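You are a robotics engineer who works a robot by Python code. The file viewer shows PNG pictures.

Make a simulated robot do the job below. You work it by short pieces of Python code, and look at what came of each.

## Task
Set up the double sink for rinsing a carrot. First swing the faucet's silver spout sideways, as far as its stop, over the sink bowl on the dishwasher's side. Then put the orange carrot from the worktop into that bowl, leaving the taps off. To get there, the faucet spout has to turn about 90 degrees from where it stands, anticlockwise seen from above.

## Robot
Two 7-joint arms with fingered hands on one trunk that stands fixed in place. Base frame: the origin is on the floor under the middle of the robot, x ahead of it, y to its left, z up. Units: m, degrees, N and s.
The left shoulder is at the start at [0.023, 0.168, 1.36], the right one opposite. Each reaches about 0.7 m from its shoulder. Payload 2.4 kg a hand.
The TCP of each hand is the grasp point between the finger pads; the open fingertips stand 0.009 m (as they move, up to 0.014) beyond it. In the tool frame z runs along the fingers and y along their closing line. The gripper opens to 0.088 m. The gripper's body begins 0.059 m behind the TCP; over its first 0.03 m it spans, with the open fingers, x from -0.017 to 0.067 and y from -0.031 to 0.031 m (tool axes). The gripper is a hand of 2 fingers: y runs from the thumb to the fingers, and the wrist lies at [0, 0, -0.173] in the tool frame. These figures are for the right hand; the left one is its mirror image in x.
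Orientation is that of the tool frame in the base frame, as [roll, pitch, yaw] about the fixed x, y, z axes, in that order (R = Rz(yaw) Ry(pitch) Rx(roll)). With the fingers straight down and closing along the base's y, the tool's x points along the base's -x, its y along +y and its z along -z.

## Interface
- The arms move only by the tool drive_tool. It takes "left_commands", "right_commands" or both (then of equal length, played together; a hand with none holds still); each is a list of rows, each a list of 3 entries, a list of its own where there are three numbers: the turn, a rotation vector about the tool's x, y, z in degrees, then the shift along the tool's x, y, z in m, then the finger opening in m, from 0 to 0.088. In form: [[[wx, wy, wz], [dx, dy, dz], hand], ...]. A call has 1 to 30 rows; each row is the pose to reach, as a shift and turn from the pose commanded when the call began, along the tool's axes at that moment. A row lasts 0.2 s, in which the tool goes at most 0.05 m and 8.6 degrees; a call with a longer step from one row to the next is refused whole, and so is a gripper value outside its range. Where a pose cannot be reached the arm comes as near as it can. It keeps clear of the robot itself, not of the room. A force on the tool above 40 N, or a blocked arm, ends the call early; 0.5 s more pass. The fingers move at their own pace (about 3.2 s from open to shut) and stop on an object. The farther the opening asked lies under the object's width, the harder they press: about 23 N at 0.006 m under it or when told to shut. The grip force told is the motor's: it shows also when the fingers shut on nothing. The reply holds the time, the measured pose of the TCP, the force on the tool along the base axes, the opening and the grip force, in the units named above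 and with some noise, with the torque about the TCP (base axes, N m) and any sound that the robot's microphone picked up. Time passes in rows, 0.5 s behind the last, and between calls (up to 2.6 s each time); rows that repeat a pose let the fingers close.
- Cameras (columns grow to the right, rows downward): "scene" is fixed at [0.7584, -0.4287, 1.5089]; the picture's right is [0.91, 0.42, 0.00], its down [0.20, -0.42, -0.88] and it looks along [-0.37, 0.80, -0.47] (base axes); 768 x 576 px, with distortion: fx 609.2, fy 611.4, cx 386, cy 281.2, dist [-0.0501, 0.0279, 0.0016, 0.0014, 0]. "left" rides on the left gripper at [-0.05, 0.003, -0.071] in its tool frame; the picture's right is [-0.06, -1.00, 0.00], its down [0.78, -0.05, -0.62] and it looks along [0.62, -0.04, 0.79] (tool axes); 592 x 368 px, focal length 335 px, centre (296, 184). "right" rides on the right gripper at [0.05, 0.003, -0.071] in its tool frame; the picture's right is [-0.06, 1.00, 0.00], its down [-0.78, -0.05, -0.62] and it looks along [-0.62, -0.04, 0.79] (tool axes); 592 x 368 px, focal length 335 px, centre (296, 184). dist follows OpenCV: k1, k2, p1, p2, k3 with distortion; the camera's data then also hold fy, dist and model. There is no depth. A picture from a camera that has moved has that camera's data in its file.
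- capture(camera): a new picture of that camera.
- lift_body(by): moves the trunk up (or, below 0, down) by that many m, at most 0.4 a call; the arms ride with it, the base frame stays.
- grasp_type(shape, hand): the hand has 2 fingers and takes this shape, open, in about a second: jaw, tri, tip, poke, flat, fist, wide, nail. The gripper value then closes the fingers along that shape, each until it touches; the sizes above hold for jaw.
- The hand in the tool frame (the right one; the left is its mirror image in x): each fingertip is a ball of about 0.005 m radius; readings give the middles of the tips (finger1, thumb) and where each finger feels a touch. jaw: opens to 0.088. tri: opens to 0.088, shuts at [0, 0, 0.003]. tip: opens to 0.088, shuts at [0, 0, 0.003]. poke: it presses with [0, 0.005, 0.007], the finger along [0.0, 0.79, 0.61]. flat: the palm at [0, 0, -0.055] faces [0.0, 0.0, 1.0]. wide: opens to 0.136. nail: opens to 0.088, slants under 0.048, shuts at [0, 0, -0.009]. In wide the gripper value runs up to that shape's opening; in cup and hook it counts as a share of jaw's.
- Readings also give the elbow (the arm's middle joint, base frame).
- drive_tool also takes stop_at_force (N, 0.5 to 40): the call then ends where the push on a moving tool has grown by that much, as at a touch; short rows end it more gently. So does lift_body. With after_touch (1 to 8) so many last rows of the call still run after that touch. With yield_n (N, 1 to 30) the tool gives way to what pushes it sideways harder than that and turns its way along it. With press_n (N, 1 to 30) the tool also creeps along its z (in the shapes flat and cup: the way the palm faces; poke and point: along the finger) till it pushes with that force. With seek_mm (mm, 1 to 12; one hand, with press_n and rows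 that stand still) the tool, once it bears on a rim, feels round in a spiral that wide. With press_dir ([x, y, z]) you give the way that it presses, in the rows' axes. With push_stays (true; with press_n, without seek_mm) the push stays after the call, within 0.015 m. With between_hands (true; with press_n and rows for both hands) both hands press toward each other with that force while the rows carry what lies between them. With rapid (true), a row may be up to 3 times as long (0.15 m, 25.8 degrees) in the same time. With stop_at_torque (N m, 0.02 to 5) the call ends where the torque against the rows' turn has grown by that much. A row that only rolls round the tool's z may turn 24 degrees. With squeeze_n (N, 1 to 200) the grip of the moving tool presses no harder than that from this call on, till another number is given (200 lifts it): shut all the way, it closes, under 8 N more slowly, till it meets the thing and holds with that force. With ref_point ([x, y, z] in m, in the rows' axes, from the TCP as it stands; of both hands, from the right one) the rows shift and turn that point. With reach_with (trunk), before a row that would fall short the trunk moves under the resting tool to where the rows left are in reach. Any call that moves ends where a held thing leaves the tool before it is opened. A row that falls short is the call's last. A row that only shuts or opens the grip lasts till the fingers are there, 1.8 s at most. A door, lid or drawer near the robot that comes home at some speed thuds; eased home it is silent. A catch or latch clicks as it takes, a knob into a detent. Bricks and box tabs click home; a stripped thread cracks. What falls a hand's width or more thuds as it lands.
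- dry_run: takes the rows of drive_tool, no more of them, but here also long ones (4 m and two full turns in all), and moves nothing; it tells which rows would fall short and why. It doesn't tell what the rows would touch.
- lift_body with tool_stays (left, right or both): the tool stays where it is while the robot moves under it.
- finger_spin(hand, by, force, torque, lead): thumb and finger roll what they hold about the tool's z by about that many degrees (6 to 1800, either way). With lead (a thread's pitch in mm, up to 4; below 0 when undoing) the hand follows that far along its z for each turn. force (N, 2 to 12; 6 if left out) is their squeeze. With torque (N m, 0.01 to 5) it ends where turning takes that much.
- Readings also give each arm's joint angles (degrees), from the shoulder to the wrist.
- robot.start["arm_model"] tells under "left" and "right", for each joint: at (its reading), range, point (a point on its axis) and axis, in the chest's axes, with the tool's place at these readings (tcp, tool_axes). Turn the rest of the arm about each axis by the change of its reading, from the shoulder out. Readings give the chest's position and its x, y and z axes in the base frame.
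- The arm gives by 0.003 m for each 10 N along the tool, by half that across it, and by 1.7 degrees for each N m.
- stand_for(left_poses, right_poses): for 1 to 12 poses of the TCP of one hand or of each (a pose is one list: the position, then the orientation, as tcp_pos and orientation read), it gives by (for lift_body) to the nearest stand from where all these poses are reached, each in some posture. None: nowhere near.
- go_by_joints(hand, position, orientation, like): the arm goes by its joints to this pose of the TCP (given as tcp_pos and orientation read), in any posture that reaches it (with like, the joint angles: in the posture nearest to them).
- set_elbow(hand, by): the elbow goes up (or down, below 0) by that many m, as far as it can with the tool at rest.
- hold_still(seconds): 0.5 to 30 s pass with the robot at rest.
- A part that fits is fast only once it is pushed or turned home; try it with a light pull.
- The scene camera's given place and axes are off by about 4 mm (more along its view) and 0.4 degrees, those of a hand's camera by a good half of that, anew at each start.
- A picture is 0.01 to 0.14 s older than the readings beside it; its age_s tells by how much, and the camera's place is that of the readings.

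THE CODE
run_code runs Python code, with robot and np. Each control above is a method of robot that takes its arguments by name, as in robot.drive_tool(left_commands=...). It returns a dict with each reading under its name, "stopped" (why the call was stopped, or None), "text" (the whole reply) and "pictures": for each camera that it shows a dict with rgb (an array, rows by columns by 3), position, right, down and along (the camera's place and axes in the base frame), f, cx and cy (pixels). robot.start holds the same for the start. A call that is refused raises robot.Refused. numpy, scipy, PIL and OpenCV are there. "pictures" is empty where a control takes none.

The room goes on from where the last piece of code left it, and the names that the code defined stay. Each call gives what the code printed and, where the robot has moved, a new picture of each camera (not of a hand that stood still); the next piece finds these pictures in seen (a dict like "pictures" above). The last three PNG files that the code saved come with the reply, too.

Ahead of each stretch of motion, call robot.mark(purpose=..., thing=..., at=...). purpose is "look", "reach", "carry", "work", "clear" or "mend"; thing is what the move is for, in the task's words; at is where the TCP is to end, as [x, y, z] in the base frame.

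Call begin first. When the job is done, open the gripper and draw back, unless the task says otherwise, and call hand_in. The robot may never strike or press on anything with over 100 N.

Request:
begin()

```text
The code runs in /workdir/runs/start0.
clock: 0.0
left_tcp_pos: [0.2865, 0.3583, 1.2847]
left_orientation: [180.0, 0.1, 180.0]
left_force: [-0.3, -0.1, -0.5]
left_torque: [0.0, -0.02, -0.02]
left_opening: 0.0881
left_grasp_force: 0.1
left_shape: jaw
left_fingertips: [[-0.0007, 0.0494, 0.0035], [-0.0004, -0.0505, 0.0034]]
left_joint angles: [50.0, 83.8, -24.2, 112.2, -84.1, 114.8, -62.7]
left_elbow: [0.0704, 0.4344, 1.3524]
right_tcp_pos: [0.357, 0.0309, 1.3093]
right_orientation: [-179.9, 0.0, -179.9]
right_force: [-0.1, 0.1, -0.5]
right_torque: [0.02, 0.01, -0.03]
right_opening: 0.0879
right_grasp_force: 0.1
right_shape: jaw
right_fingertips: [[-0.0002, 0.0496, 0.0034], [-0.0004, -0.0489, 0.0033]]
right_joint angles: [91.6, 10.0, -64.8, 91.3, 91.4, -115.3, -8.2]
right_elbow: [0.297, -0.1929, 1.3772]
trunk travel left (down, up): [-0.589, 0.261]
chest position: [0.0073, 0.002, 1.3603]
chest axes: [[0.9999, -0.0002, -0.0153], [0.0002, 1.0, -0.0017], [0.0153, 0.0017, 0.9999]]
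at 0 s; pictures: scene, right, left
```

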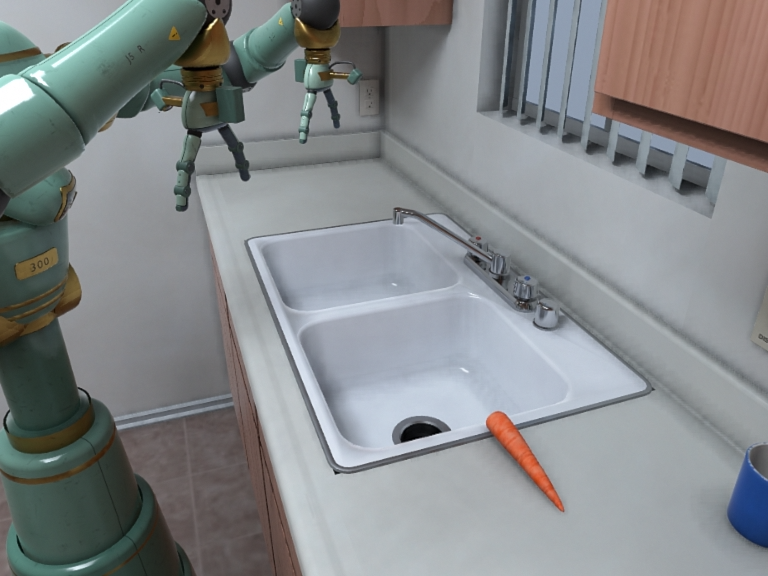

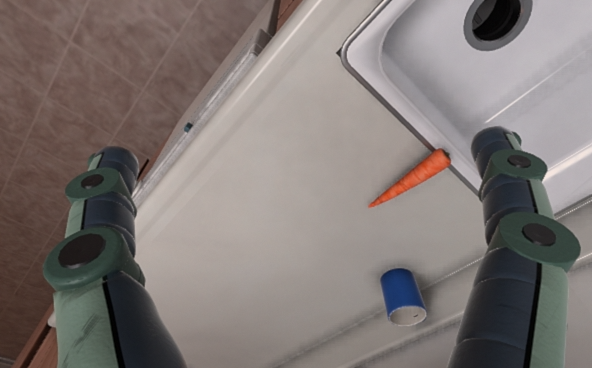

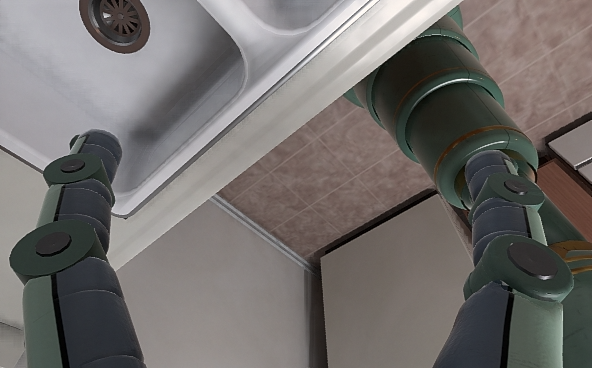

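```python
import numpy as np, cv2
from PIL import Image
S=robot.start
print(S.keys())
for k,p in S['pictures'].items():
    print(k,{a:b for a,b in p.items() if a!='rgb'})
print(S['arm_model'])
P0=S['pictures']
def crop(p,box,s,name):
    im=Image.fromarray(np.array(p['rgb'],dtype=np.uint8)).crop(box)
    im=im.resize((int(im.width*s),int(im.height*s)),Image.BICUBIC); im.save(name)
crop(P0['scene'],(370,180,590,350),5,'a.png')
crop(P0['right'],(0,0,592,368),2,'b.png')
crop(P0['left'],(0,0,592,368),2,'c.png')
```

```text
dict_keys(['stopped', 'text', 'clock', 'left_tcp_pos', 'left_orientation', 'left_force', 'left_torque', 'left_opening', 'left_grasp_force', 'left_shape', 'left_fingertips', 'left_joint angles', 'left_elbow', 'right_tcp_pos', 'right_orientation', 'right_force', 'right_torque', 'right_opening', 'right_grasp_force', 'right_shape', 'right_fingertips', 'right_joint angles', 'right_elbow', 'trunk travel left (down, up)', 'chest position', 'chest axes', 'pictures', 'arm_model'])
scene {'position': array([ 0.7584, -0.4287,  1.5089]), 'right': array([0.9066, 0.422 , 0.    ]), 'down': array([ 0.1971, -0.4234, -0.8843]), 'along': array([-0.3732,  0.8017, -0.467 ]), 'f': 609.2, 'cx': 386.0, 'cy': 281.2, 'fy': 611.4, 'dist': array([-0.0501,  0.0279,  0.0016,  0.0014,  0.    ]), 'model': 'radial', 'age_s': 0.096}
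right {'position': array([0.3072, 0.035 , 1.3814]), 'right': array([ 0.0613,  0.9981, -0.0025]), 'down': array([ 0.7848, -0.0466,  0.618 ]), 'along': array([ 0.6168, -0.0397, -0.7862]), 'f': 334.6, 'cx': 296.0, 'cy': 184.0, 'age_s': 0.112}
left {'position': array([0.3375, 0.3618, 1.3574]), 'right': array([ 6.130e-02, -9.981e-01, -5.000e-04]), 'down': array([-0.7829, -0.0484,  0.6202]), 'along': array([-0.6191, -0.0375, -0.7844]), 'f': 334.6, 'cx': 296.0, 'cy': 184.0, 'age_s': 0.122}
{'left': {'at': [49.98, 83.79, -24.16, 112.22, -84.09, 114.83, -62.72], 'range': [[-66.0, 170.0], [-23.0, 147.0], [-147.0, 147.0], [2.0, 144.0], [-164.0, 164.0], [-115.0, 115.0], [-172.0, 172.0]], 'point': [[0.0161, 0.1014, 0.0005], [0.0161, 0.1655, 0.0006], [0.0228, 0.2462, -0.0049], [0.0632, 0.4331, -0.0056], [0.1384, 0.4246, 0.0318], [0.2741, 0.3537, 0.1052], [0.275, 0.3539, 0.0502]], 'axis': [[0.0, -1.0, -0.0017], [0.6409, -0.0013, 0.7676], [-0.083, -0.9942, 0.0677], [0.434, -0.0972, -0.8957], [-0.799, 0.4177, -0.4325], [0.4586, 0.8886, 0.0108], [-0.0174, -0.0032, 0.9998]], 'slides': [False, False, False, False, False, False, False], 'tcp': [0.2771, 0.3543, -0.0678], 'tool_axes': [[-0.9998, 0.0004, -0.0174], [0.0003, 1.0, 0.0032], [0.0174, 0.0032, -0.9998]]}, 'right': {'at': [91.58, 9.99, -64.82, 91.29, 91.4, -115.27, -8.24], 'range': [[-66.0, 170.0], [-23.0, 147.0], [-147.0, 147.0], [2.0, 144.0], [-164.0, 164.0], [-115.0, 115.0], [-172.0, 172.0]], 'point': [[0.0161, -0.106, 0.0002], [0.0161, -0.1701, 0.0001], [0.096, -0.1842, 0.0025], [0.2862, -0.1925, 0.0199], [0.3231, -0.1253, 0.0554], [0.3437, 0.0264, 0.1285], [0.3447, 0.0265, 0.0735]], 'axis': [[0.0, -1.0, -0.0017], [0.0304, 0.0017, -0.9995], [0.9844, -0.1734, 0.0296], [-0.1012, -0.4206, 0.9016], [0.1217, 0.8942, 0.4308], [0.9896, -0.143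, 0.0173], [0.0177, 0.0019, -0.9998]], 'slides': [False, False, False, False, False, False, False], 'tcp': [0.3468, 0.0268, -0.0445], 'tool_axes': [[-0.9998, -0.0002, -0.0177], [-0.0003, 1.0, 0.0019], [0.0177, 0.0019, -0.9998]]}}
at 0 s; pictures: a.png, b.png, c.png
```

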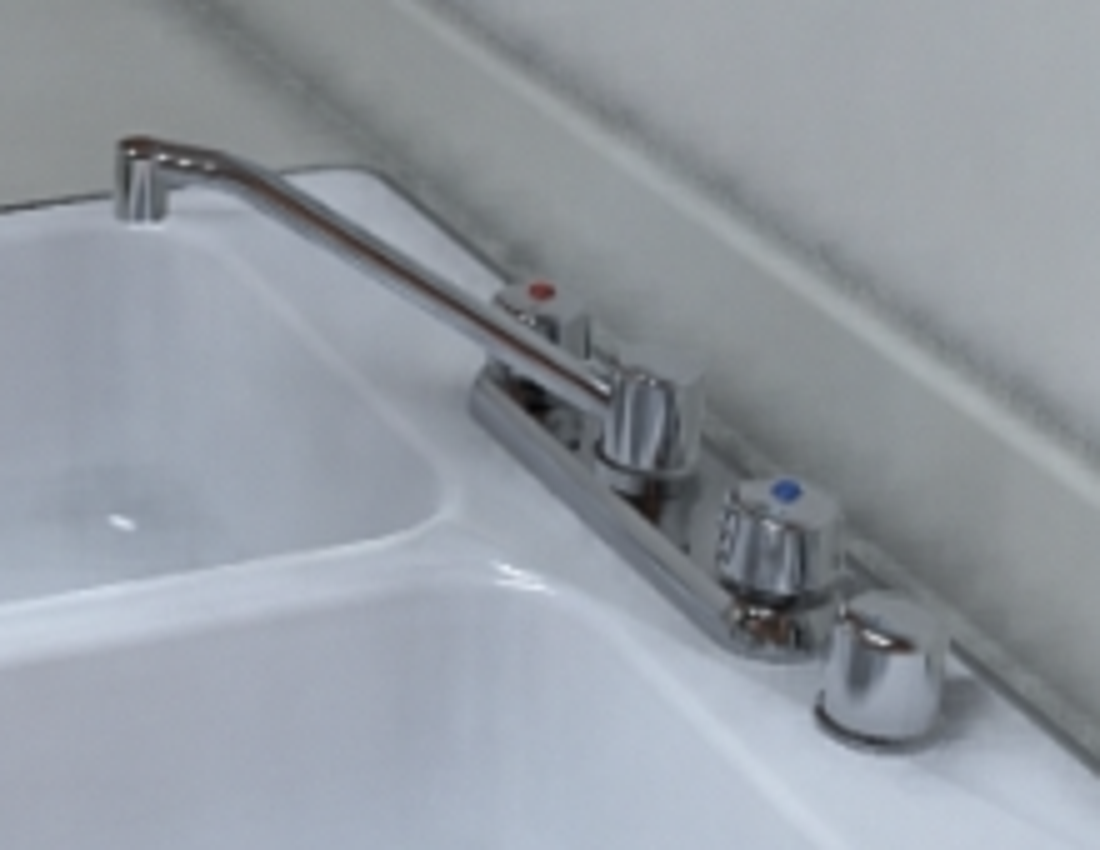

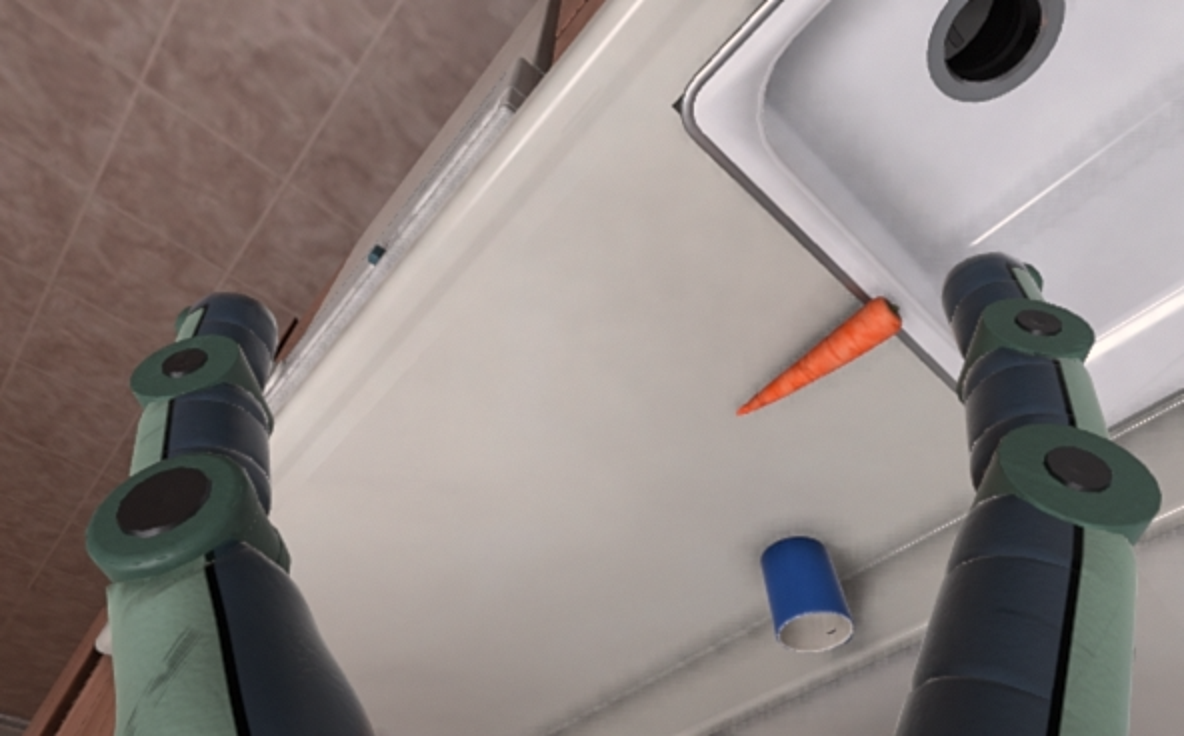

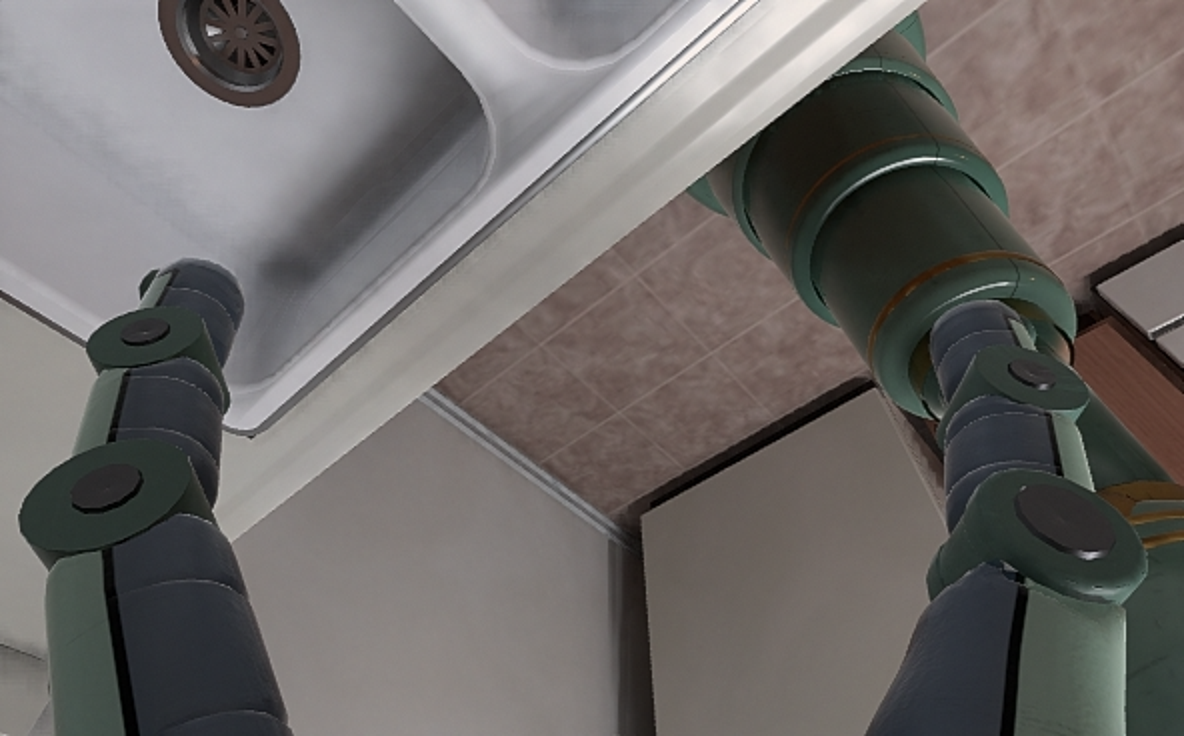

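```python
from scipy.spatial.transform import Rotation as Rot
np.set_printoptions(precision=4,suppress=True)
def ray(p,u,v):
    if 'dist' in p:
        K=np.array([[p['f'],0,p['cx']],[0,p['fy'],p['cy']],[0,0,1]])
        x,y=cv2.undistortPoints(np.array([[[u,v]]],float),K,np.array(p['dist']))[0,0]
    else:
        x,y=(u-p['cx'])/p['f'],(v-p['cy'])/p['f']
    d=x*np.array(p['right'])+y*np.array(p['down'])+np.array(p['along'])
    return np.array(p['position']),d/np.linalg.norm(d)
def proj(p,X):
    X=np.atleast_2d(X)-np.array(p['position'])
    c=np.stack([X@p['right'],X@p['down'],X@p['along']],1)
    K=np.array([[p['f'],0,p['cx']],[0,p.get('fy',p['f']),p['cy']],[0,0,1]])
    return cv2.projectPoints(c,np.zeros(3),np.zeros(3),K,np.array(p.get('dist',np.zeros(5)),float))[0][:,0]
def tri(*rs):
    A=np.zeros((3,3));b=np.zeros(3)
    for o,d in rs:
        M=np.eye(3)-np.outer(d,d);A+=M;b+=M@o
    X=np.linalg.solve(A,b)
    return X,[float(np.linalg.norm(np.cross(X-o,d))) for o,d in rs]
def onz(p,u,v,z):
    o,d=ray(p,u,v);return o+d*(z-o[2])/d[2]
sc,r0,l0=P0['scene'],P0['right'],P0['left']
print('tip',tri(ray(sc,563,511),ray(r0,369,206.5)))
print('corner',tri(ray(sc,335,473),ray(r0,337,52.5)))
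print('head',tri(ray(sc,496,419),ray(r0,444,157)))
print('drain',tri(ray(sc,421,433),ray(r0,498,15)))
print('lcorner',tri(ray(sc,245,240),ray(l0,126,218)))
crop(sc,(460,390,590,530),6,'a.png')
crop(r0,(350,130,470,230),8,'b.png')
crop(sc,(220,190,480,490),3.5,'c.png')
```

```text
tip (array([0.7346, 0.1433, 0.9124]), [0.0023410064542406296, 0.0023410064542407315])
corner (array([0.4495, 0.0794, 0.9127]), [0.0020727513069614665, 0.0020727513069614986])
head (array([0.6167, 0.2506, 0.9325]), [0.0020570655567033517, 0.002057065556703449])
drain (array([0.4559, 0.374 , 0.7444]), [0.0006264837139994533, 0.0006264837139994978])
lcorner (array([-0.1209,  0.652 ,  0.9072]), [0.0020966022532518196, 0.002096602253251793])
at 0 s; pictures: a.png, b.png, c.png
```

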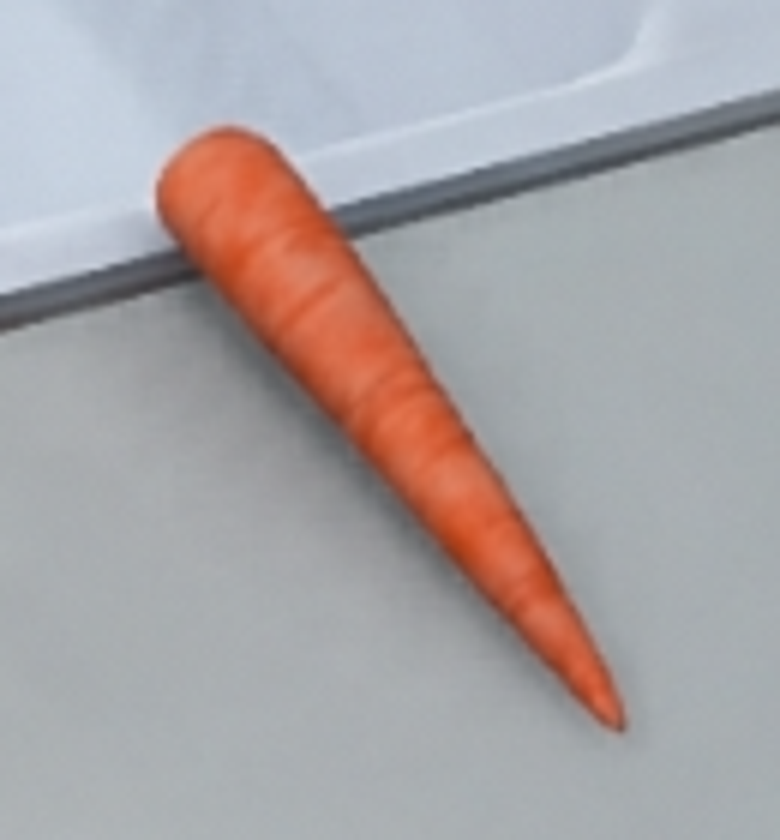

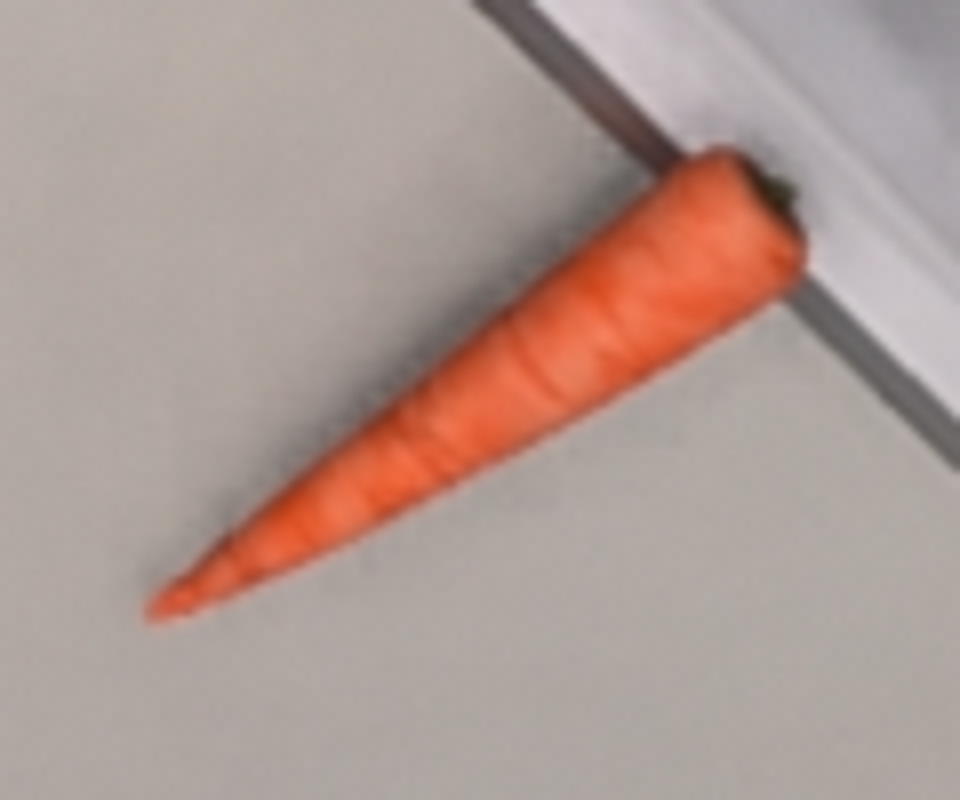

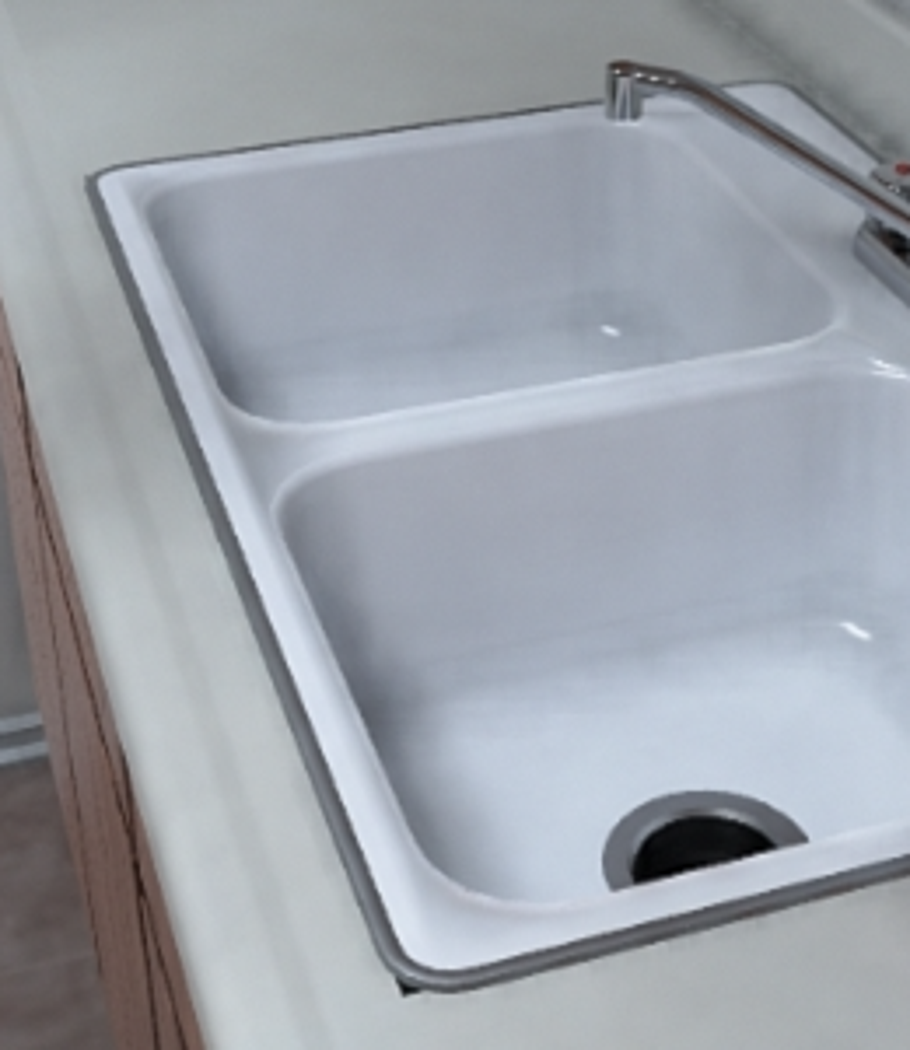

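```python
U=np.array([1,-1,0])/2**.5; W=np.array([1,1,0])/2**.5; Z=np.array([0,0,1.])
def uw(X): return np.array([X@U,X@W,X[2]])
def xyz(u,w,z): return u*U+w*W+z*Z
for n,(u,v) in dict(fr=(335,473),fl=(245,240),br=(654,389),bl=(445,212)).items():
    X=onz(sc,u,v,0.912);print(n,X,uw(X))
def a(u,v): return (370+u/5-0.4,180+v/5-0.4)
for n,(u,v) in dict(airgap_bot=(878,715),plate_r=(775,635),plate_lf=(475,410),plate_rf=(735,652)).items():
    for z in (0.915,0.925):
        X=onz(sc,*a(u,v),z);print(n,X,uw(X))
for n,(u,v) in dict(red=(541,291),blue=(786,490),hubtop=(655,362),hubbot=(647,462),tiptop=(140,147),tipbot=(140,215),bend=(218,165),root=(610,392)).items():
    print(n)
    for z in (0.95,0.97,0.99,1.01,1.03,1.05,1.07,1.09):
        X=onz(sc,*a(u,v),z);print('   ',X,uw(X))
# top-down map
def topmap(p,z,name,u0=-0.7,u1=0.6,w0=0.2,w1=1.1,s=900):
    us,ws=np.meshgrid(np.arange(u0,u1,1/s),np.arange(w1,w0,-1/s))
    X=us[...,None]*U+ws[...,None]*W+z*Z
    q=proj(p,X.reshape(-1,3)).reshape(*us.shape,2).astype(np.float32)
    im=cv2.remap(np.array(p['rgb'],np.uint8),q[...,0],q[...,1],cv2.INTER_CUBIC)
    for u in np.arange(u0,u1,0.1):
        x=int((u-u0)*s);cv2.line(im,(x,0),(x,im.shape[0]),(255,255,0),1);cv2.putText(im,'%.1f'%u,(x+2,12),0,0.45,(255,0,0))
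    for w in np.arange(w0,w1,0.1):
        y=int((w1-w)*s);cv2.line(im,(0,y),(im.shape[1],y),(255,255,0),1);cv2.putText(im,'%.1f'%w,(2,y-2),0,0.45,(255,0,0))
    Image.fromarray(im).save(name)
topmap(sc,0.918,'a.png')
```

```text
fr [0.4481 0.078  0.912 ] [0.2617 0.3721 0.912 ]
fl [-0.1173  0.645   0.912 ] [-0.539   0.3732  0.912 ]
br [0.8192 0.4454 0.912 ] [0.2643 0.8943 0.912 ]
bl [0.2577 1.0207 0.912 ] [-0.5396  0.904   0.912 ]
airgap_bot [0.6204 0.5671 0.915 ] [0.0377 0.8397 0.915 ]
airgap_bot [0.6228 0.5504 0.925 ] [0.0512 0.8295 0.925 ]
plate_r [0.5716 0.6091 0.915 ] [-0.0265  0.8349  0.915 ]
plate_r [0.5747 0.5917 0.925 ] [-0.012   0.8248  0.925 ]
plate_lf [0.403 0.749 0.915] [-0.2447  0.8146  0.915 ]
plate_lf [0.4089 0.7292 0.925 ] [-0.2264  0.8048  0.925 ]
plate_rf [0.5607 0.5898 0.915 ] [-0.0206  0.8136  0.915 ]
plate_rf [0.564  0.5727 0.925 ] [-0.0061  0.8038  0.925 ]
red
    [0.412  0.8097 0.95  ] [-0.2813  0.8639  0.95  ]
    [0.4244 0.7654 0.97  ] [-0.2412  0.8413  0.97  ]
    [0.4368 0.7211 0.99  ] [-0.201   0.8187  0.99  ]
    [0.4492 0.6768 1.01  ] [-0.1609  0.7962  1.01  ]
    [0.4616 0.6325 1.03  ] [-0.1208  0.7736  1.03  ]
    [0.474  0.5882 1.05  ] [-0.0807  0.751   1.05  ]
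    [0.4864 0.5438 1.07  ] [-0.0406  0.7285  1.07  ]
    [0.4988 0.4995 1.09  ] [-0.0005  0.7059  1.09  ]
blue
    [0.5593 0.6631 0.95  ] [-0.0734  0.8643  0.95  ]
    [0.5664 0.624  0.97  ] [-0.0407  0.8418  0.97  ]
    [0.5735 0.585  0.99  ] [-0.0081  0.8192  0.99  ]
    [0.5807 0.5459 1.01  ] [0.0246 0.7966 1.01  ]
    [0.5878 0.5068 1.03  ] [0.0572 0.774  1.03  ]
    [0.5949 0.4677 1.05  ] [0.0899 0.7514 1.05  ]
    [0.602  0.4287 1.07  ] [0.1226 0.7288 1.07  ]
    [0.6092 0.3896 1.09  ] [0.1552 0.7062 1.09  ]
hubtop
    [0.4795 0.7577 0.95  ] [-0.1967  0.8749  0.95  ]
    [0.4895 0.7153 0.97  ] [-0.1597  0.8519  0.97  ]
    [0.4995 0.6728 0.99  ] [-0.1226  0.829   0.99  ]
    [0.5095 0.6304 1.01  ] [-0.0855  0.806   1.01  ]
    [0.5194 0.5879 1.03  ] [-0.0484  0.783   1.03  ]
    [0.5294 0.5455 1.05  ] [-0.0113  0.7601  1.05  ]
    [0.5394 0.503  1.07  ] [0.0257 0.7371 1.07  ]
    [0.5494 0.4605 1.09  ] [0.0628 0.7141 1.09  ]
hubbot
    [0.5023 0.6635 0.95  ] [-0.114   0.8243  0.95  ]
    [0.5115 0.6244 0.97  ] [-0.0798  0.8032  0.97  ]
    [0.5206 0.5853 0.99  ] [-0.0457  0.782   0.99  ]
    [0.5298 0.5462 1.01  ] [-0.0116  0.7609  1.01  ]
    [0.539  0.5071 1.03  ] [0.0225 0.7397 1.03  ]
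    [0.5481 0.4681 1.05  ] [0.0566 0.7186 1.05  ]
    [0.5573 0.429  1.07  ] [0.0907 0.6974 1.07  ]
    [0.5665 0.3899 1.09  ] [0.1249 0.6762 1.09  ]
tiptop
    [0.1736 0.8971 0.95  ] [-0.5116  0.7571  0.95  ]
    [0.1945 0.8497 0.97  ] [-0.4633  0.7384  0.97  ]
    [0.2155 0.8022 0.99  ] [-0.4149  0.7196  0.99  ]
    [0.2364 0.7548 1.01  ] [-0.3666  0.7009  1.01  ]
    [0.2573 0.7074 1.03  ] [-0.3182  0.6821  1.03  ]
    [0.2782 0.6599 1.05  ] [-0.2699  0.6634  1.05  ]
    [0.2992 0.6125 1.07  ] [-0.2215  0.6446  1.07  ]
    [0.3201 0.565  1.09  ] [-0.1732  0.6259  1.09  ]
tipbot
    [0.2102 0.8149 0.95  ] [-0.4276  0.7249  0.95  ]
    [0.2298 0.7704 0.97  ] [-0.3822  0.7073  0.97  ]
    [0.2494 0.7259 0.99  ] [-0.3369  0.6897  0.99  ]
    [0.2691 0.6814 1.01  ] [-0.2916  0.6721  1.01  ]
    [0.2887 0.6369 1.03  ] [-0.2462  0.6545  1.03  ]
    [0.3083 0.5924 1.05  ] [-0.2009  0.6369  1.05  ]
    [0.3279 0.5479 1.07  ] [-0.1555  0.6193  1.07  ]
    [0.3475 0.5034 1.09  ] [-0.1102  0.6017  1.09  ]
bend
    [0.219 0.891 0.95 ] [-0.4751  0.7848  0.95  ]
    [0.2383 0.8437 0.97  ] [-0.4281  0.7651  0.97  ]
    [0.2576 0.7965 0.99  ] [-0.3811  0.7454  0.99  ]
    [0.2769 0.7493 1.01  ] [-0.334   0.7256  1.01  ]
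    [0.2962 0.7021 1.03  ] [-0.287   0.7059  1.03  ]
    [0.3155 0.6548 1.05  ] [-0.2399  0.6861  1.05  ]
    [0.3348 0.6076 1.07  ] [-0.1929  0.6664  1.07  ]
    [0.3541 0.5604 1.09  ] [-0.1459  0.6466  1.09  ]
root
    [0.4703 0.7204 0.95  ] [-0.1769  0.842   0.95  ]
    [0.4806 0.6793 0.97  ] [-0.1405  0.8202  0.97  ]
    [0.4909 0.6382 0.99  ] [-0.1042  0.7984  0.99  ]
    [0.5012 0.5971 1.01  ] [-0.0678  0.7766  1.01  ]
    [0.5115 0.556  1.03  ] [-0.0314  0.7548  1.03  ]
    [0.5218 0.5148 1.05  ] [0.0049 0.733  1.05  ]
    [0.5321 0.4737 1.07  ] [0.0413 0.7113 1.07  ]
    [0.5425 0.4326 1.09  ] [0.0777 0.6895 1.09  ]
at 0 s; pictures: a.png
```

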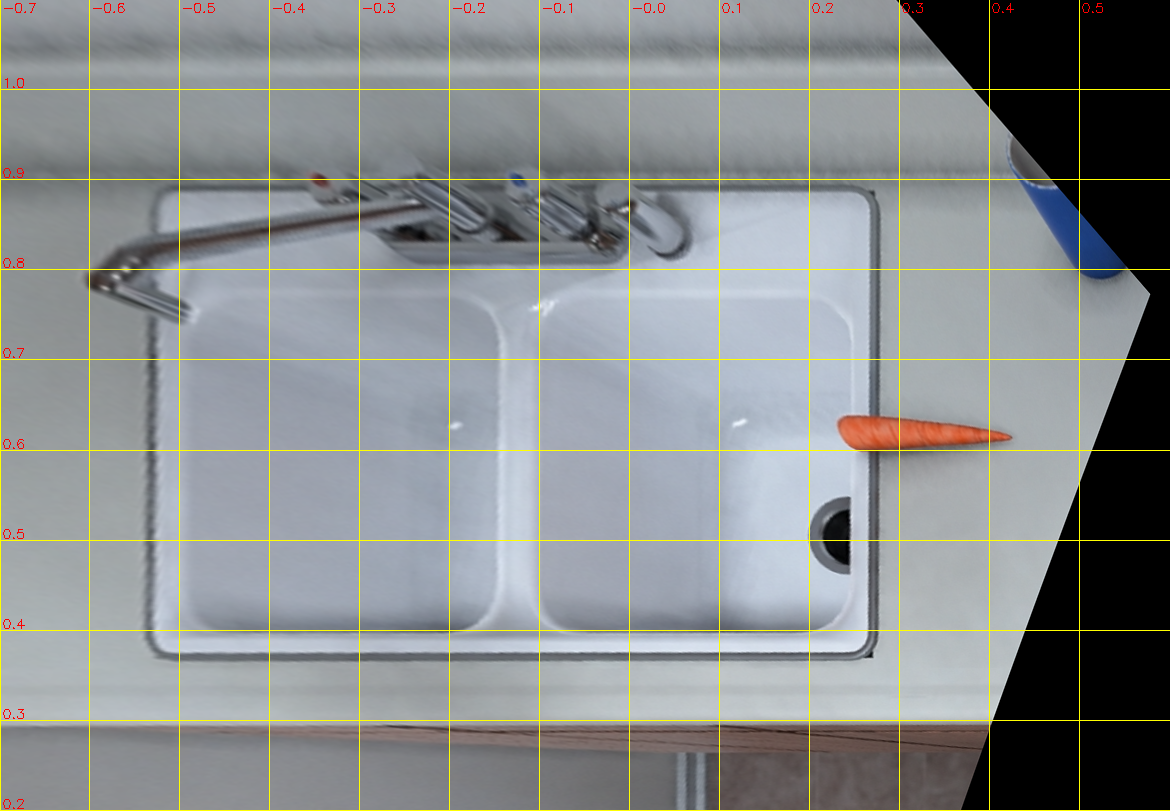

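```python
def frame(z,y):
    z=np.array(z,float);z/=np.linalg.norm(z);y=np.array(y,float);y=y-z*(y@z);y/=np.linalg.norm(y)
    return np.stack([np.cross(y,z),y,z],1)
def eul(R): return Rot.from_matrix(R).as_euler('xyz',degrees=True)
def mat(e): return Rot.from_euler('xyz',e,degrees=True).as_matrix()
def pose(p,R): return [float(x) for x in list(p)+list(eul(R))]
d2r=np.radians
G=xyz(0.305,0.615,0.925)
for th in (0,20,35,50):
  for ph in (0,15,30):
    z=(-Z*np.cos(d2r(th))+U*np.sin(d2r(th)))*np.cos(d2r(ph))+W*np.sin(d2r(ph))
    out=[]
    for h in ('left','right'):
        r=robot.stand_for(**{h+'_poses':[pose(G,frame(z,W))]})
        out.append(r.get('by'))
    print(th,ph,out)
print(r)
```

```text
0 0 [None, None]
0 15 [None, None]
0 30 [None, None]
20 0 [None, None]
20 15 [None, None]
20 30 [None, None]
35 0 [None, None]
35 15 [None, None]
35 30 [-0.4, None]
50 0 [None, None]
50 15 [-0.4, None]
50 30 [-0.4, None]
{'stopped': None, 'text': 'by: None', 'by': None, 'pictures': {}}
at 0 s; pictures: scene
```

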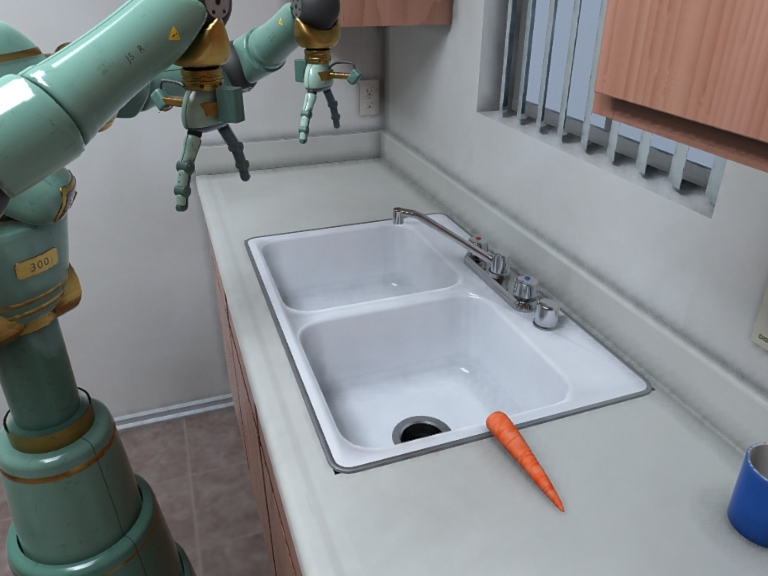

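```python
import time
t=time.time()
Rf=frame([1,0,0],[0,1,0])
for z in (1.36,1.2,1.1,1.0,0.9,0.8,0.7):
    print(z,[(x,robot.stand_for(left_poses=[pose([x,0.168,z],Rf)])['by']) for x in (0.6,0.65,0.68,0.71,0.74,0.77,0.8,0.85,0.9)])
print(time.time()-t)
```

```text
code5:6: UserWarning: Gimbal lock detected. Setting third angle to zero since it is not possible to uniquely determine all angles.
  print(z,[(x,robot.stand_for(left_poses=[pose([x,0.168,z],Rf)])['by']) for x in (0.6,0.65,0.68,0.71,0.74,0.77,0.8,0.85,0.9)])
1.36 [(0.6, 0.0), (0.65, 0.0), (0.68, 0.0), (0.71, None), (0.74, None), (0.77, None), (0.8, None), (0.85, None), (0.9, None)]
1.2 [(0.6, -0.1), (0.65, -0.2), (0.68, -0.2), (0.71, None), (0.74, None), (0.77, None), (0.8, None), (0.85, None), (0.9, None)]
1.1 [(0.6, -0.2), (0.65, -0.3), (0.68, -0.3), (0.71, -0.3), (0.74, None), (0.77, None), (0.8, None), (0.85, None), (0.9, None)]
1.0 [(0.6, -0.2), (0.65, -0.4), (0.68, -0.4), (0.71, -0.4), (0.74, None), (0.77, None), (0.8, None), (0.85, None), (0.9, None)]
0.9 [(0.6, -0.3), (0.65, -0.4), (0.68, -0.5), (0.71, -0.5), (0.74, -0.5), (0.77, None), (0.8, None), (0.85, None), (0.9, None)]
0.8 [(0.6, -0.4), (0.65, -0.5), (0.68, -0.5), (0.71, -0.5), (0.74, -0.5), (0.77, None), (0.8, None), (0.85, None), (0.9, None)]
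0.7 [(0.6, -0.5), (0.65, -0.5), (0.68, -0.5), (0.71, -0.5), (0.74, None), (0.77, None), (0.8, None), (0.85, None), (0.9, None)]
7.318256616592407
at 0 s; pictures: scene
```

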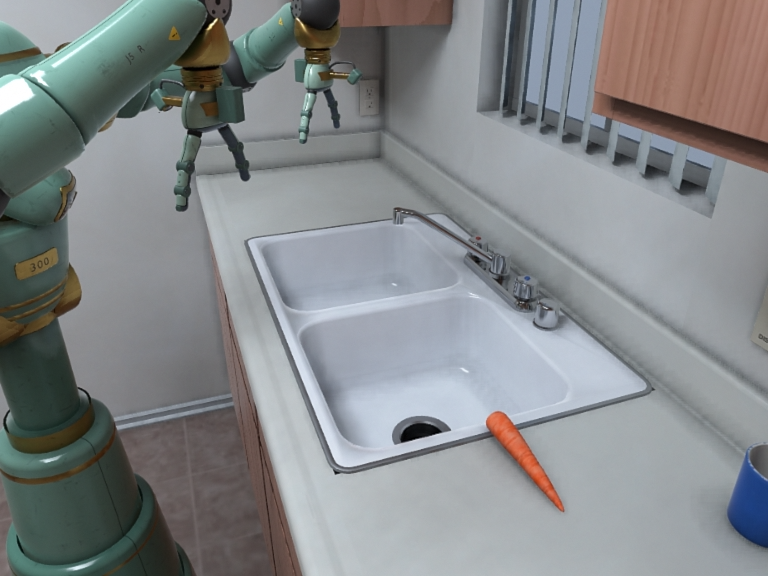

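```python
import warnings; warnings.filterwarnings('ignore')
AM=S['arm_model']
def fk(h,q):
    m=AM[h];R=np.eye(3);t=np.zeros(3);pts=[]
    for i in range(7):
        p=np.array(m['point'][i]);ax=np.array(m['axis'][i]);ax=ax/np.linalg.norm(ax)
        pts.append(R@p+t)
        Ri=Rot.from_rotvec(ax*d2r(q[i]-m['at'][i])).as_matrix()
        t=R@(p-Ri@p)+t;R=R@Ri
    return R@np.array(m['tcp'])+t,R@np.array(m['tool_axes']).T,np.array(pts)
for q4 in (2,10,20,30,40,60):
    p,R,pts=fk('left',[90,0,0,q4,0,0,0])
    print(q4,np.linalg.norm(pts[5]-pts[1]),np.linalg.norm(p-pts[5]),p)
print(fk('left',[0,0,0,2,0,0,0]))
Rf=frame([1,0,-0.02],[0,1,0])
for z in (1.46,1.36,1.26,1.16,1.11,1.06,1.01,0.96,0.9,0.86,0.8):
    lo,hi=0.64,0.8;b=None
    for i in range(6):
        m=(lo+hi)/2;r=robot.stand_for(left_poses=[pose([m,0.168,z],Rf)])['by']
        if r is None: hi=m
        else: lo=m;b=r
    print(z,lo,b)
```

```text
2 0.5208764900840019 0.1730270688032921 [0.7098 0.1655 0.0174]
10 0.5228082723468751 0.17302706880329213 [0.7072 0.1654 0.0765]
20 0.5216468716743399 0.1730270688032921 [0.6926 0.1652 0.1488]
30 0.5165217022519554 0.1730270688032922 [0.6656 0.1651 0.2175]
40 0.5074719594714258 0.17302706880329216 [0.6271 0.165  0.2805]
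60 0.47790520528172226 0.1730270688032921 [0.5204 0.1649 0.3818]
(array([ 0.0329,  0.1667, -0.6931]), array([[-0.0001,  0.9993,  0.0377],
       [ 1.    ,  0.0001,  0.0016],
       [ 0.0016,  0.0377, -0.9992]]), array([[ 0.0161,  0.1014,  0.0005],
       [ 0.0161,  0.1655,  0.0006],
       [ 0.0163,  0.1657, -0.0806],
       [ 0.0443,  0.166 , -0.2697],
       [ 0.0199,  0.1662, -0.3505],
       [ 0.0263,  0.1664, -0.5202],
       [ 0.0285,  0.1665, -0.5751]]))
1.46 0.69 0.1
1.36 0.6924999999999999 0.0
1.26 0.6975 -0.1
1.16 0.7075 -0.3
1.11 0.715 -0.3
1.06 0.725 -0.4
1.01 0.735 -0.5
0.96 0.7475 -0.5
0.9 0.7575000000000001 -0.5
0.86 0.76 -0.5
0.8 0.7575000000000001 -0.5
at 0 s; pictures: scene
```

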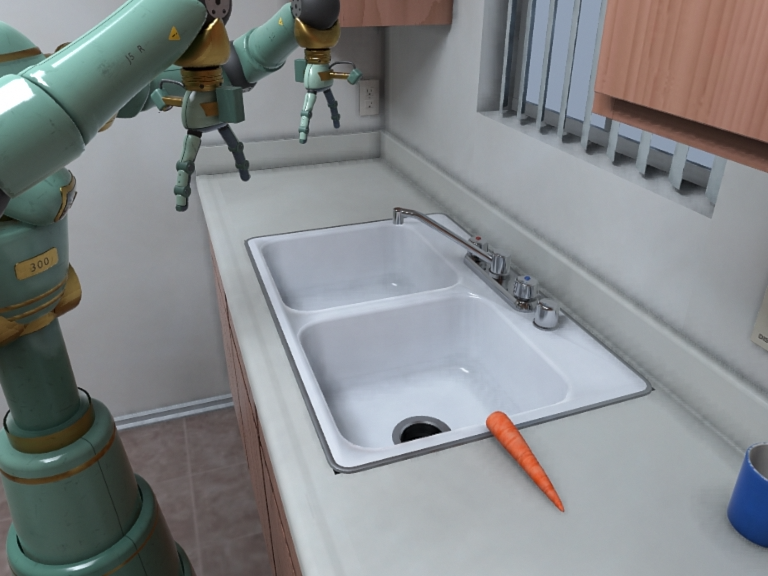

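```python
from scipy.spatial.transform import Slerp
last=S
def cur(h='left'): return np.array(last[h+'_tcp_pos']),mat(last[h+'_orientation'])
def rows_from(poses,p0,R0):
    return [[[float(x) for x in Rot.from_matrix(R0.T@R).as_rotvec(degrees=True)],[float(x) for x in R0.T@(p-p0)],float(g)] for p,R,g in poses]
def ease(n):
    s=np.arange(1,n+1)/n
    return 0.5*s+0.5*(0.5-0.5*np.cos(np.pi*s))
def line(p0,R0,p1,R1,g,ds=0.035,da=6.3,nmin=2):
    ang=np.degrees(Rot.from_matrix(R0.T@R1).magnitude())
    n=max(nmin,int(np.ceil(max(np.linalg.norm(p1-p0)/ds,ang/da))))
    sl=Slerp([0,1],Rot.from_matrix([R0,R1]))
    return [(p0+(p1-p0)*s,sl(min(s,1)).as_matrix(),g) for s in ease(n)]
def HT(head,tilt,roll=0):
    h=d2r(head);t=d2r(tilt)
    R=frame([np.cos(h)*np.sin(t),np.sin(h)*np.sin(t),-np.cos(t)],[-np.sin(h),np.cos(h),0])
    return R@Rot.from_euler('z',roll,degrees=True).as_matrix()
def show(r):
    global last
    last=r
    print(r['text'])
p0,R0=cur()
R1=HT(30,45);p1=np.array([0.30,0.684,1.02])-0.09*R1[:,2]+0.2*Z
print(p1)
print(robot.dry_run(left_commands=rows_from(line(p0,R0,p1,R1,0.045),p0,R0)))
# true reach
for d in (0.49,0.50,0.505,0.51,0.515,0.52,0.53):
    R=HT(-20,35);p=np.array([0.023,0.168,1.36])+d*np.array([np.cos(.2),np.sin(.2),0])+0.173*R[:,2]
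    print(d,robot.dry_run(left_commands=rows_from(line(p0,R0,p,R,0.045),p0,R0))['text'])
o,d=ray(sc,594,110)
for w in (0.58,0.62): print(uw(o+d*(w-o@W)/(d@W)))
crop(sc,(130,0,400,230),4,'a.png')
```

```text
[0.2449 0.6522 1.2836]
{'stopped': None, 'text': 'every row is in reach\nleft fingertips at the last pose, as now bent (base frame): [[0.221, 0.695, 1.284], [0.27, 0.609, 1.284]]', 'every row is in reach': '', 'left fingertips at the last pose, as now bent (base frame)': [[0.221, 0.695, 1.284], [0.27, 0.609, 1.284]], 'pictures': {}}
0.49 every row is in reach
left fingertips at the last pose, as now bent (base frame): [[0.613, 0.276, 1.217], [0.579, 0.183, 1.217]]
0.5 every row is in reach
left fingertips at the last pose, as now bent (base frame): [[0.623, 0.278, 1.217], [0.589, 0.185, 1.217]]
0.505 every row is in reach
left fingertips at the last pose, as now bent (base frame): [[0.628, 0.279, 1.217], [0.594, 0.186, 1.217]]
0.51 every row is in reach
left fingertips at the last pose, as now bent (base frame): [[0.633, 0.28, 1.217], [0.599, 0.187, 1.217]]
0.515 every row is in reach
left fingertips at the last pose, as now bent (base frame): [[0.638, 0.281, 1.217], [0.604, 0.188, 1.217]]
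0.52 every row is in reach
left fingertips at the last pose, as now bent (base frame): [[0.643, 0.282, 1.217], [0.609, 0.189, 1.217]]
0.53 left hand would fall short: row 11 (row 11: the arm is stretched; short by 0.008 m and 1.0 degrees; no clear posture reaches the last pose from here; it does with the tool turned by [9.0, -26.0, 12.0] degrees about the base axes; with reach_with the robot looks for a place from which the rows are in reach)
left fingertips at the last pose, as now bent (base frame): [[0.652, 0.284, 1.217], [0.619, 0.191, 1.217]]
[0.4071 0.58   1.3969]
[0.3573 0.62   1.384 ]
at 0 s; pictures: scene, a.png
```

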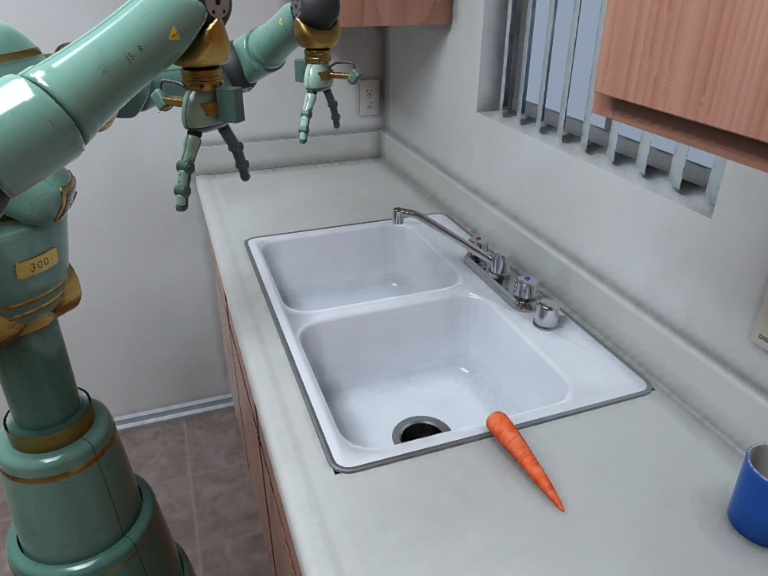

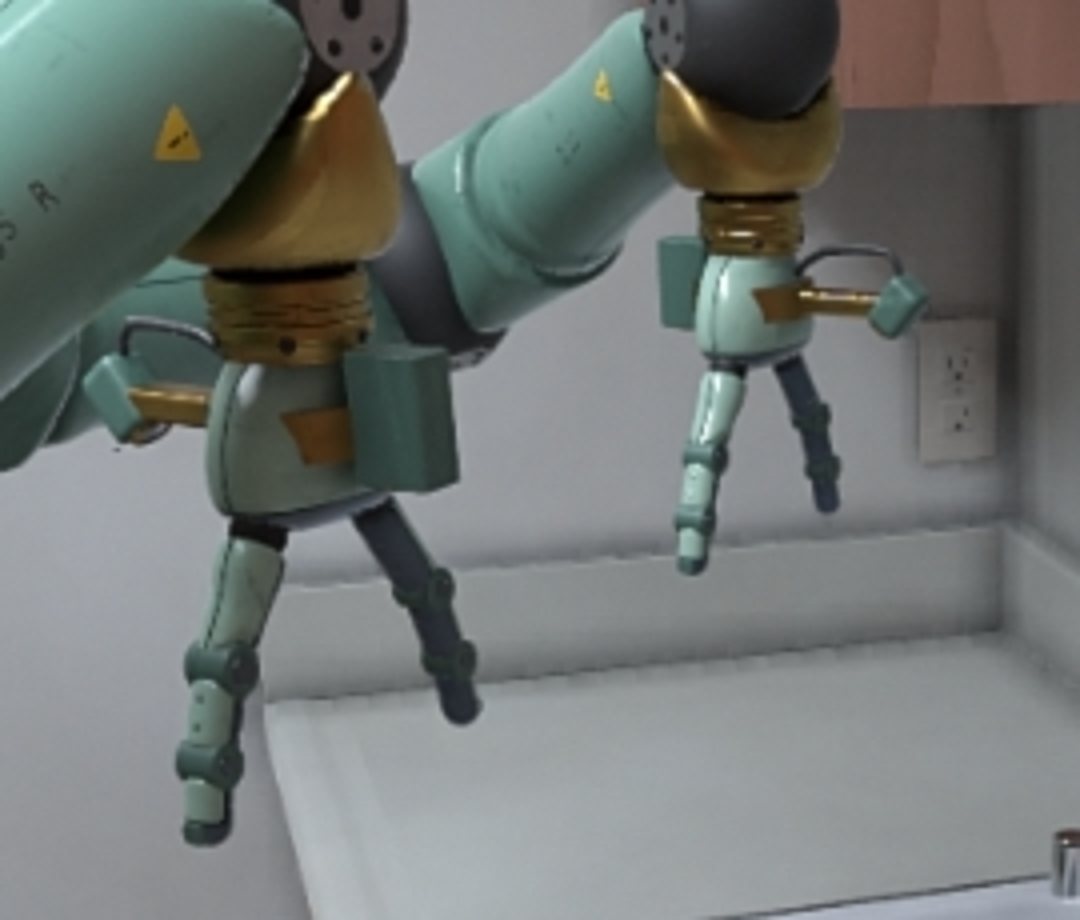

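```python
o,d=ray(sc,452,25);cab=uw(o+d*(0.92-o@W)/(d@W));print(cab)
assert cab[0]<-0.48
robot.mark(purpose='reach',thing="faucet's silver spout",at=[float(x) for x in p1])
show(robot.drive_tool(left_commands=rows_from(line(p0,R0,p1,R1,0.048),p0,R0)))
```

```text
[-0.5817  0.92    1.3745]
clock: 3.0
left_tcp_pos: [0.2433, 0.6499, 1.2858]
left_orientation: [179.9, 44.5, -150.3]
left_force: [-1.0, 0.5, -0.4]
left_torque: [0.03, -0.01, 0.01]
left_opening: 0.0481
left_grasp_force: 0.0
left_shape: jaw
left_fingertips: [[-0.0002, 0.0291, 0.0036], [-0.0001, -0.0287, 0.0043]]
left_joint angles: [63.6, 115.3, -69.0, 78.8, -73.6, 43.9, -96.8]
left_elbow: [-0.0532, 0.4264, 1.4088]
right_tcp_pos: [0.357, 0.0305, 1.3096]
right_orientation: [-179.9, -0.1, -179.9]
right_force: [0.6, -0.5, 0.1]
right_torque: [0.05, -0.02, 0.02]
right_opening: 0.0879
right_grasp_force: 0.0
right_shape: jaw
right_fingertips: [[-0.0002, 0.0496, 0.0034], [0.0, -0.0501, 0.0031]]
right_joint angles: [91.6, 10.1, -64.8, 91.1, 91.4, -115.3, -8.5]
right_elbow: [0.2978, -0.1923, 1.3755]
left joints allow a turn about the tool's z of: [70.0, -350.0]
trunk travel left (down, up): [-0.589, 0.261]
chest position: [0.006, 0.0021, 1.3599]
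chest axes: [[0.9999, 0.0, -0.0146], [0.0, 1.0, -0.0021], [0.0146, 0.0021, 0.9999]]
at 3 s; pictures: scene, left
```

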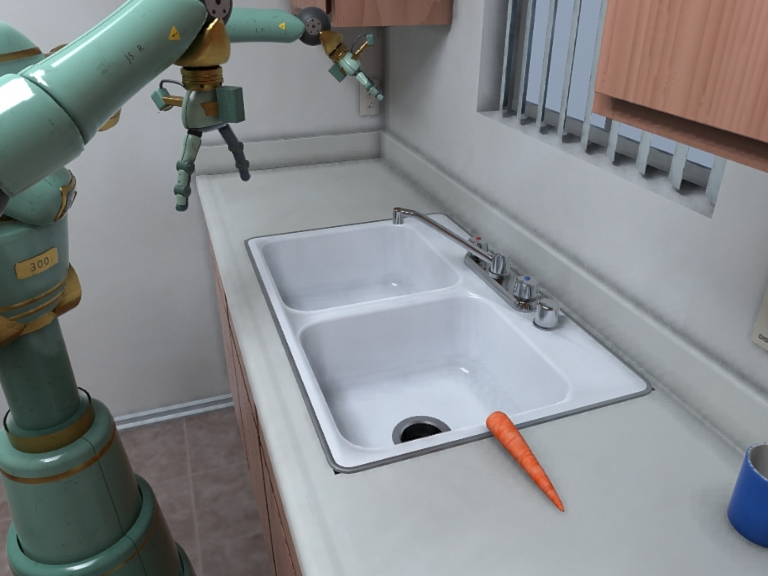

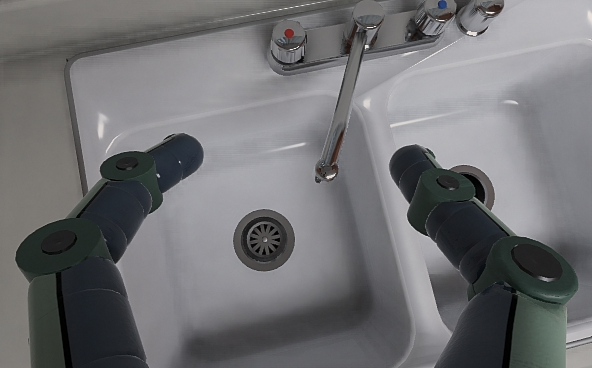

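```python
l1=seen['left']
crop(l1,(250,0,510,200),4,'a.png')
for n,(s_,l_) in dict(red=((541,291),(289,33)),blue=((786,490),(442.5,4)),hubtop=((655,362),(369,13)),tiptop=((140,147),(327,171))).items():
    X,e=tri(ray(sc,*a(*s_)),ray(l1,*l_));print(n,X,uw(X),e)
X,e=tri(ray(l0,120,16),ray(l1,264,239));print(X,uw(X),e)
```

```text
red [0.4289 0.7628 0.9743] [-0.2361  0.8426  0.9743] [0.004360458964871848, 0.004360458964871994]
blue [0.5706 0.62   0.9757] [-0.0349  0.8419  0.9757] [0.004531089727091756, 0.004531089727091858]
hubtop [0.4994 0.6911 0.9853] [-0.1355  0.8418  0.9853] [0.005146857332920473, 0.005146857332920437]
tiptop [0.2913 0.6349 1.0612] [-0.243   0.6549  1.0612] [0.0018741034568331406, 0.0018741034568330536]
[0.1861 0.6575 0.7231] [-0.3334  0.5965  0.7231] [0.0020021938949925902, 0.0020021938949926323]
at 3 s; pictures: a.png
```

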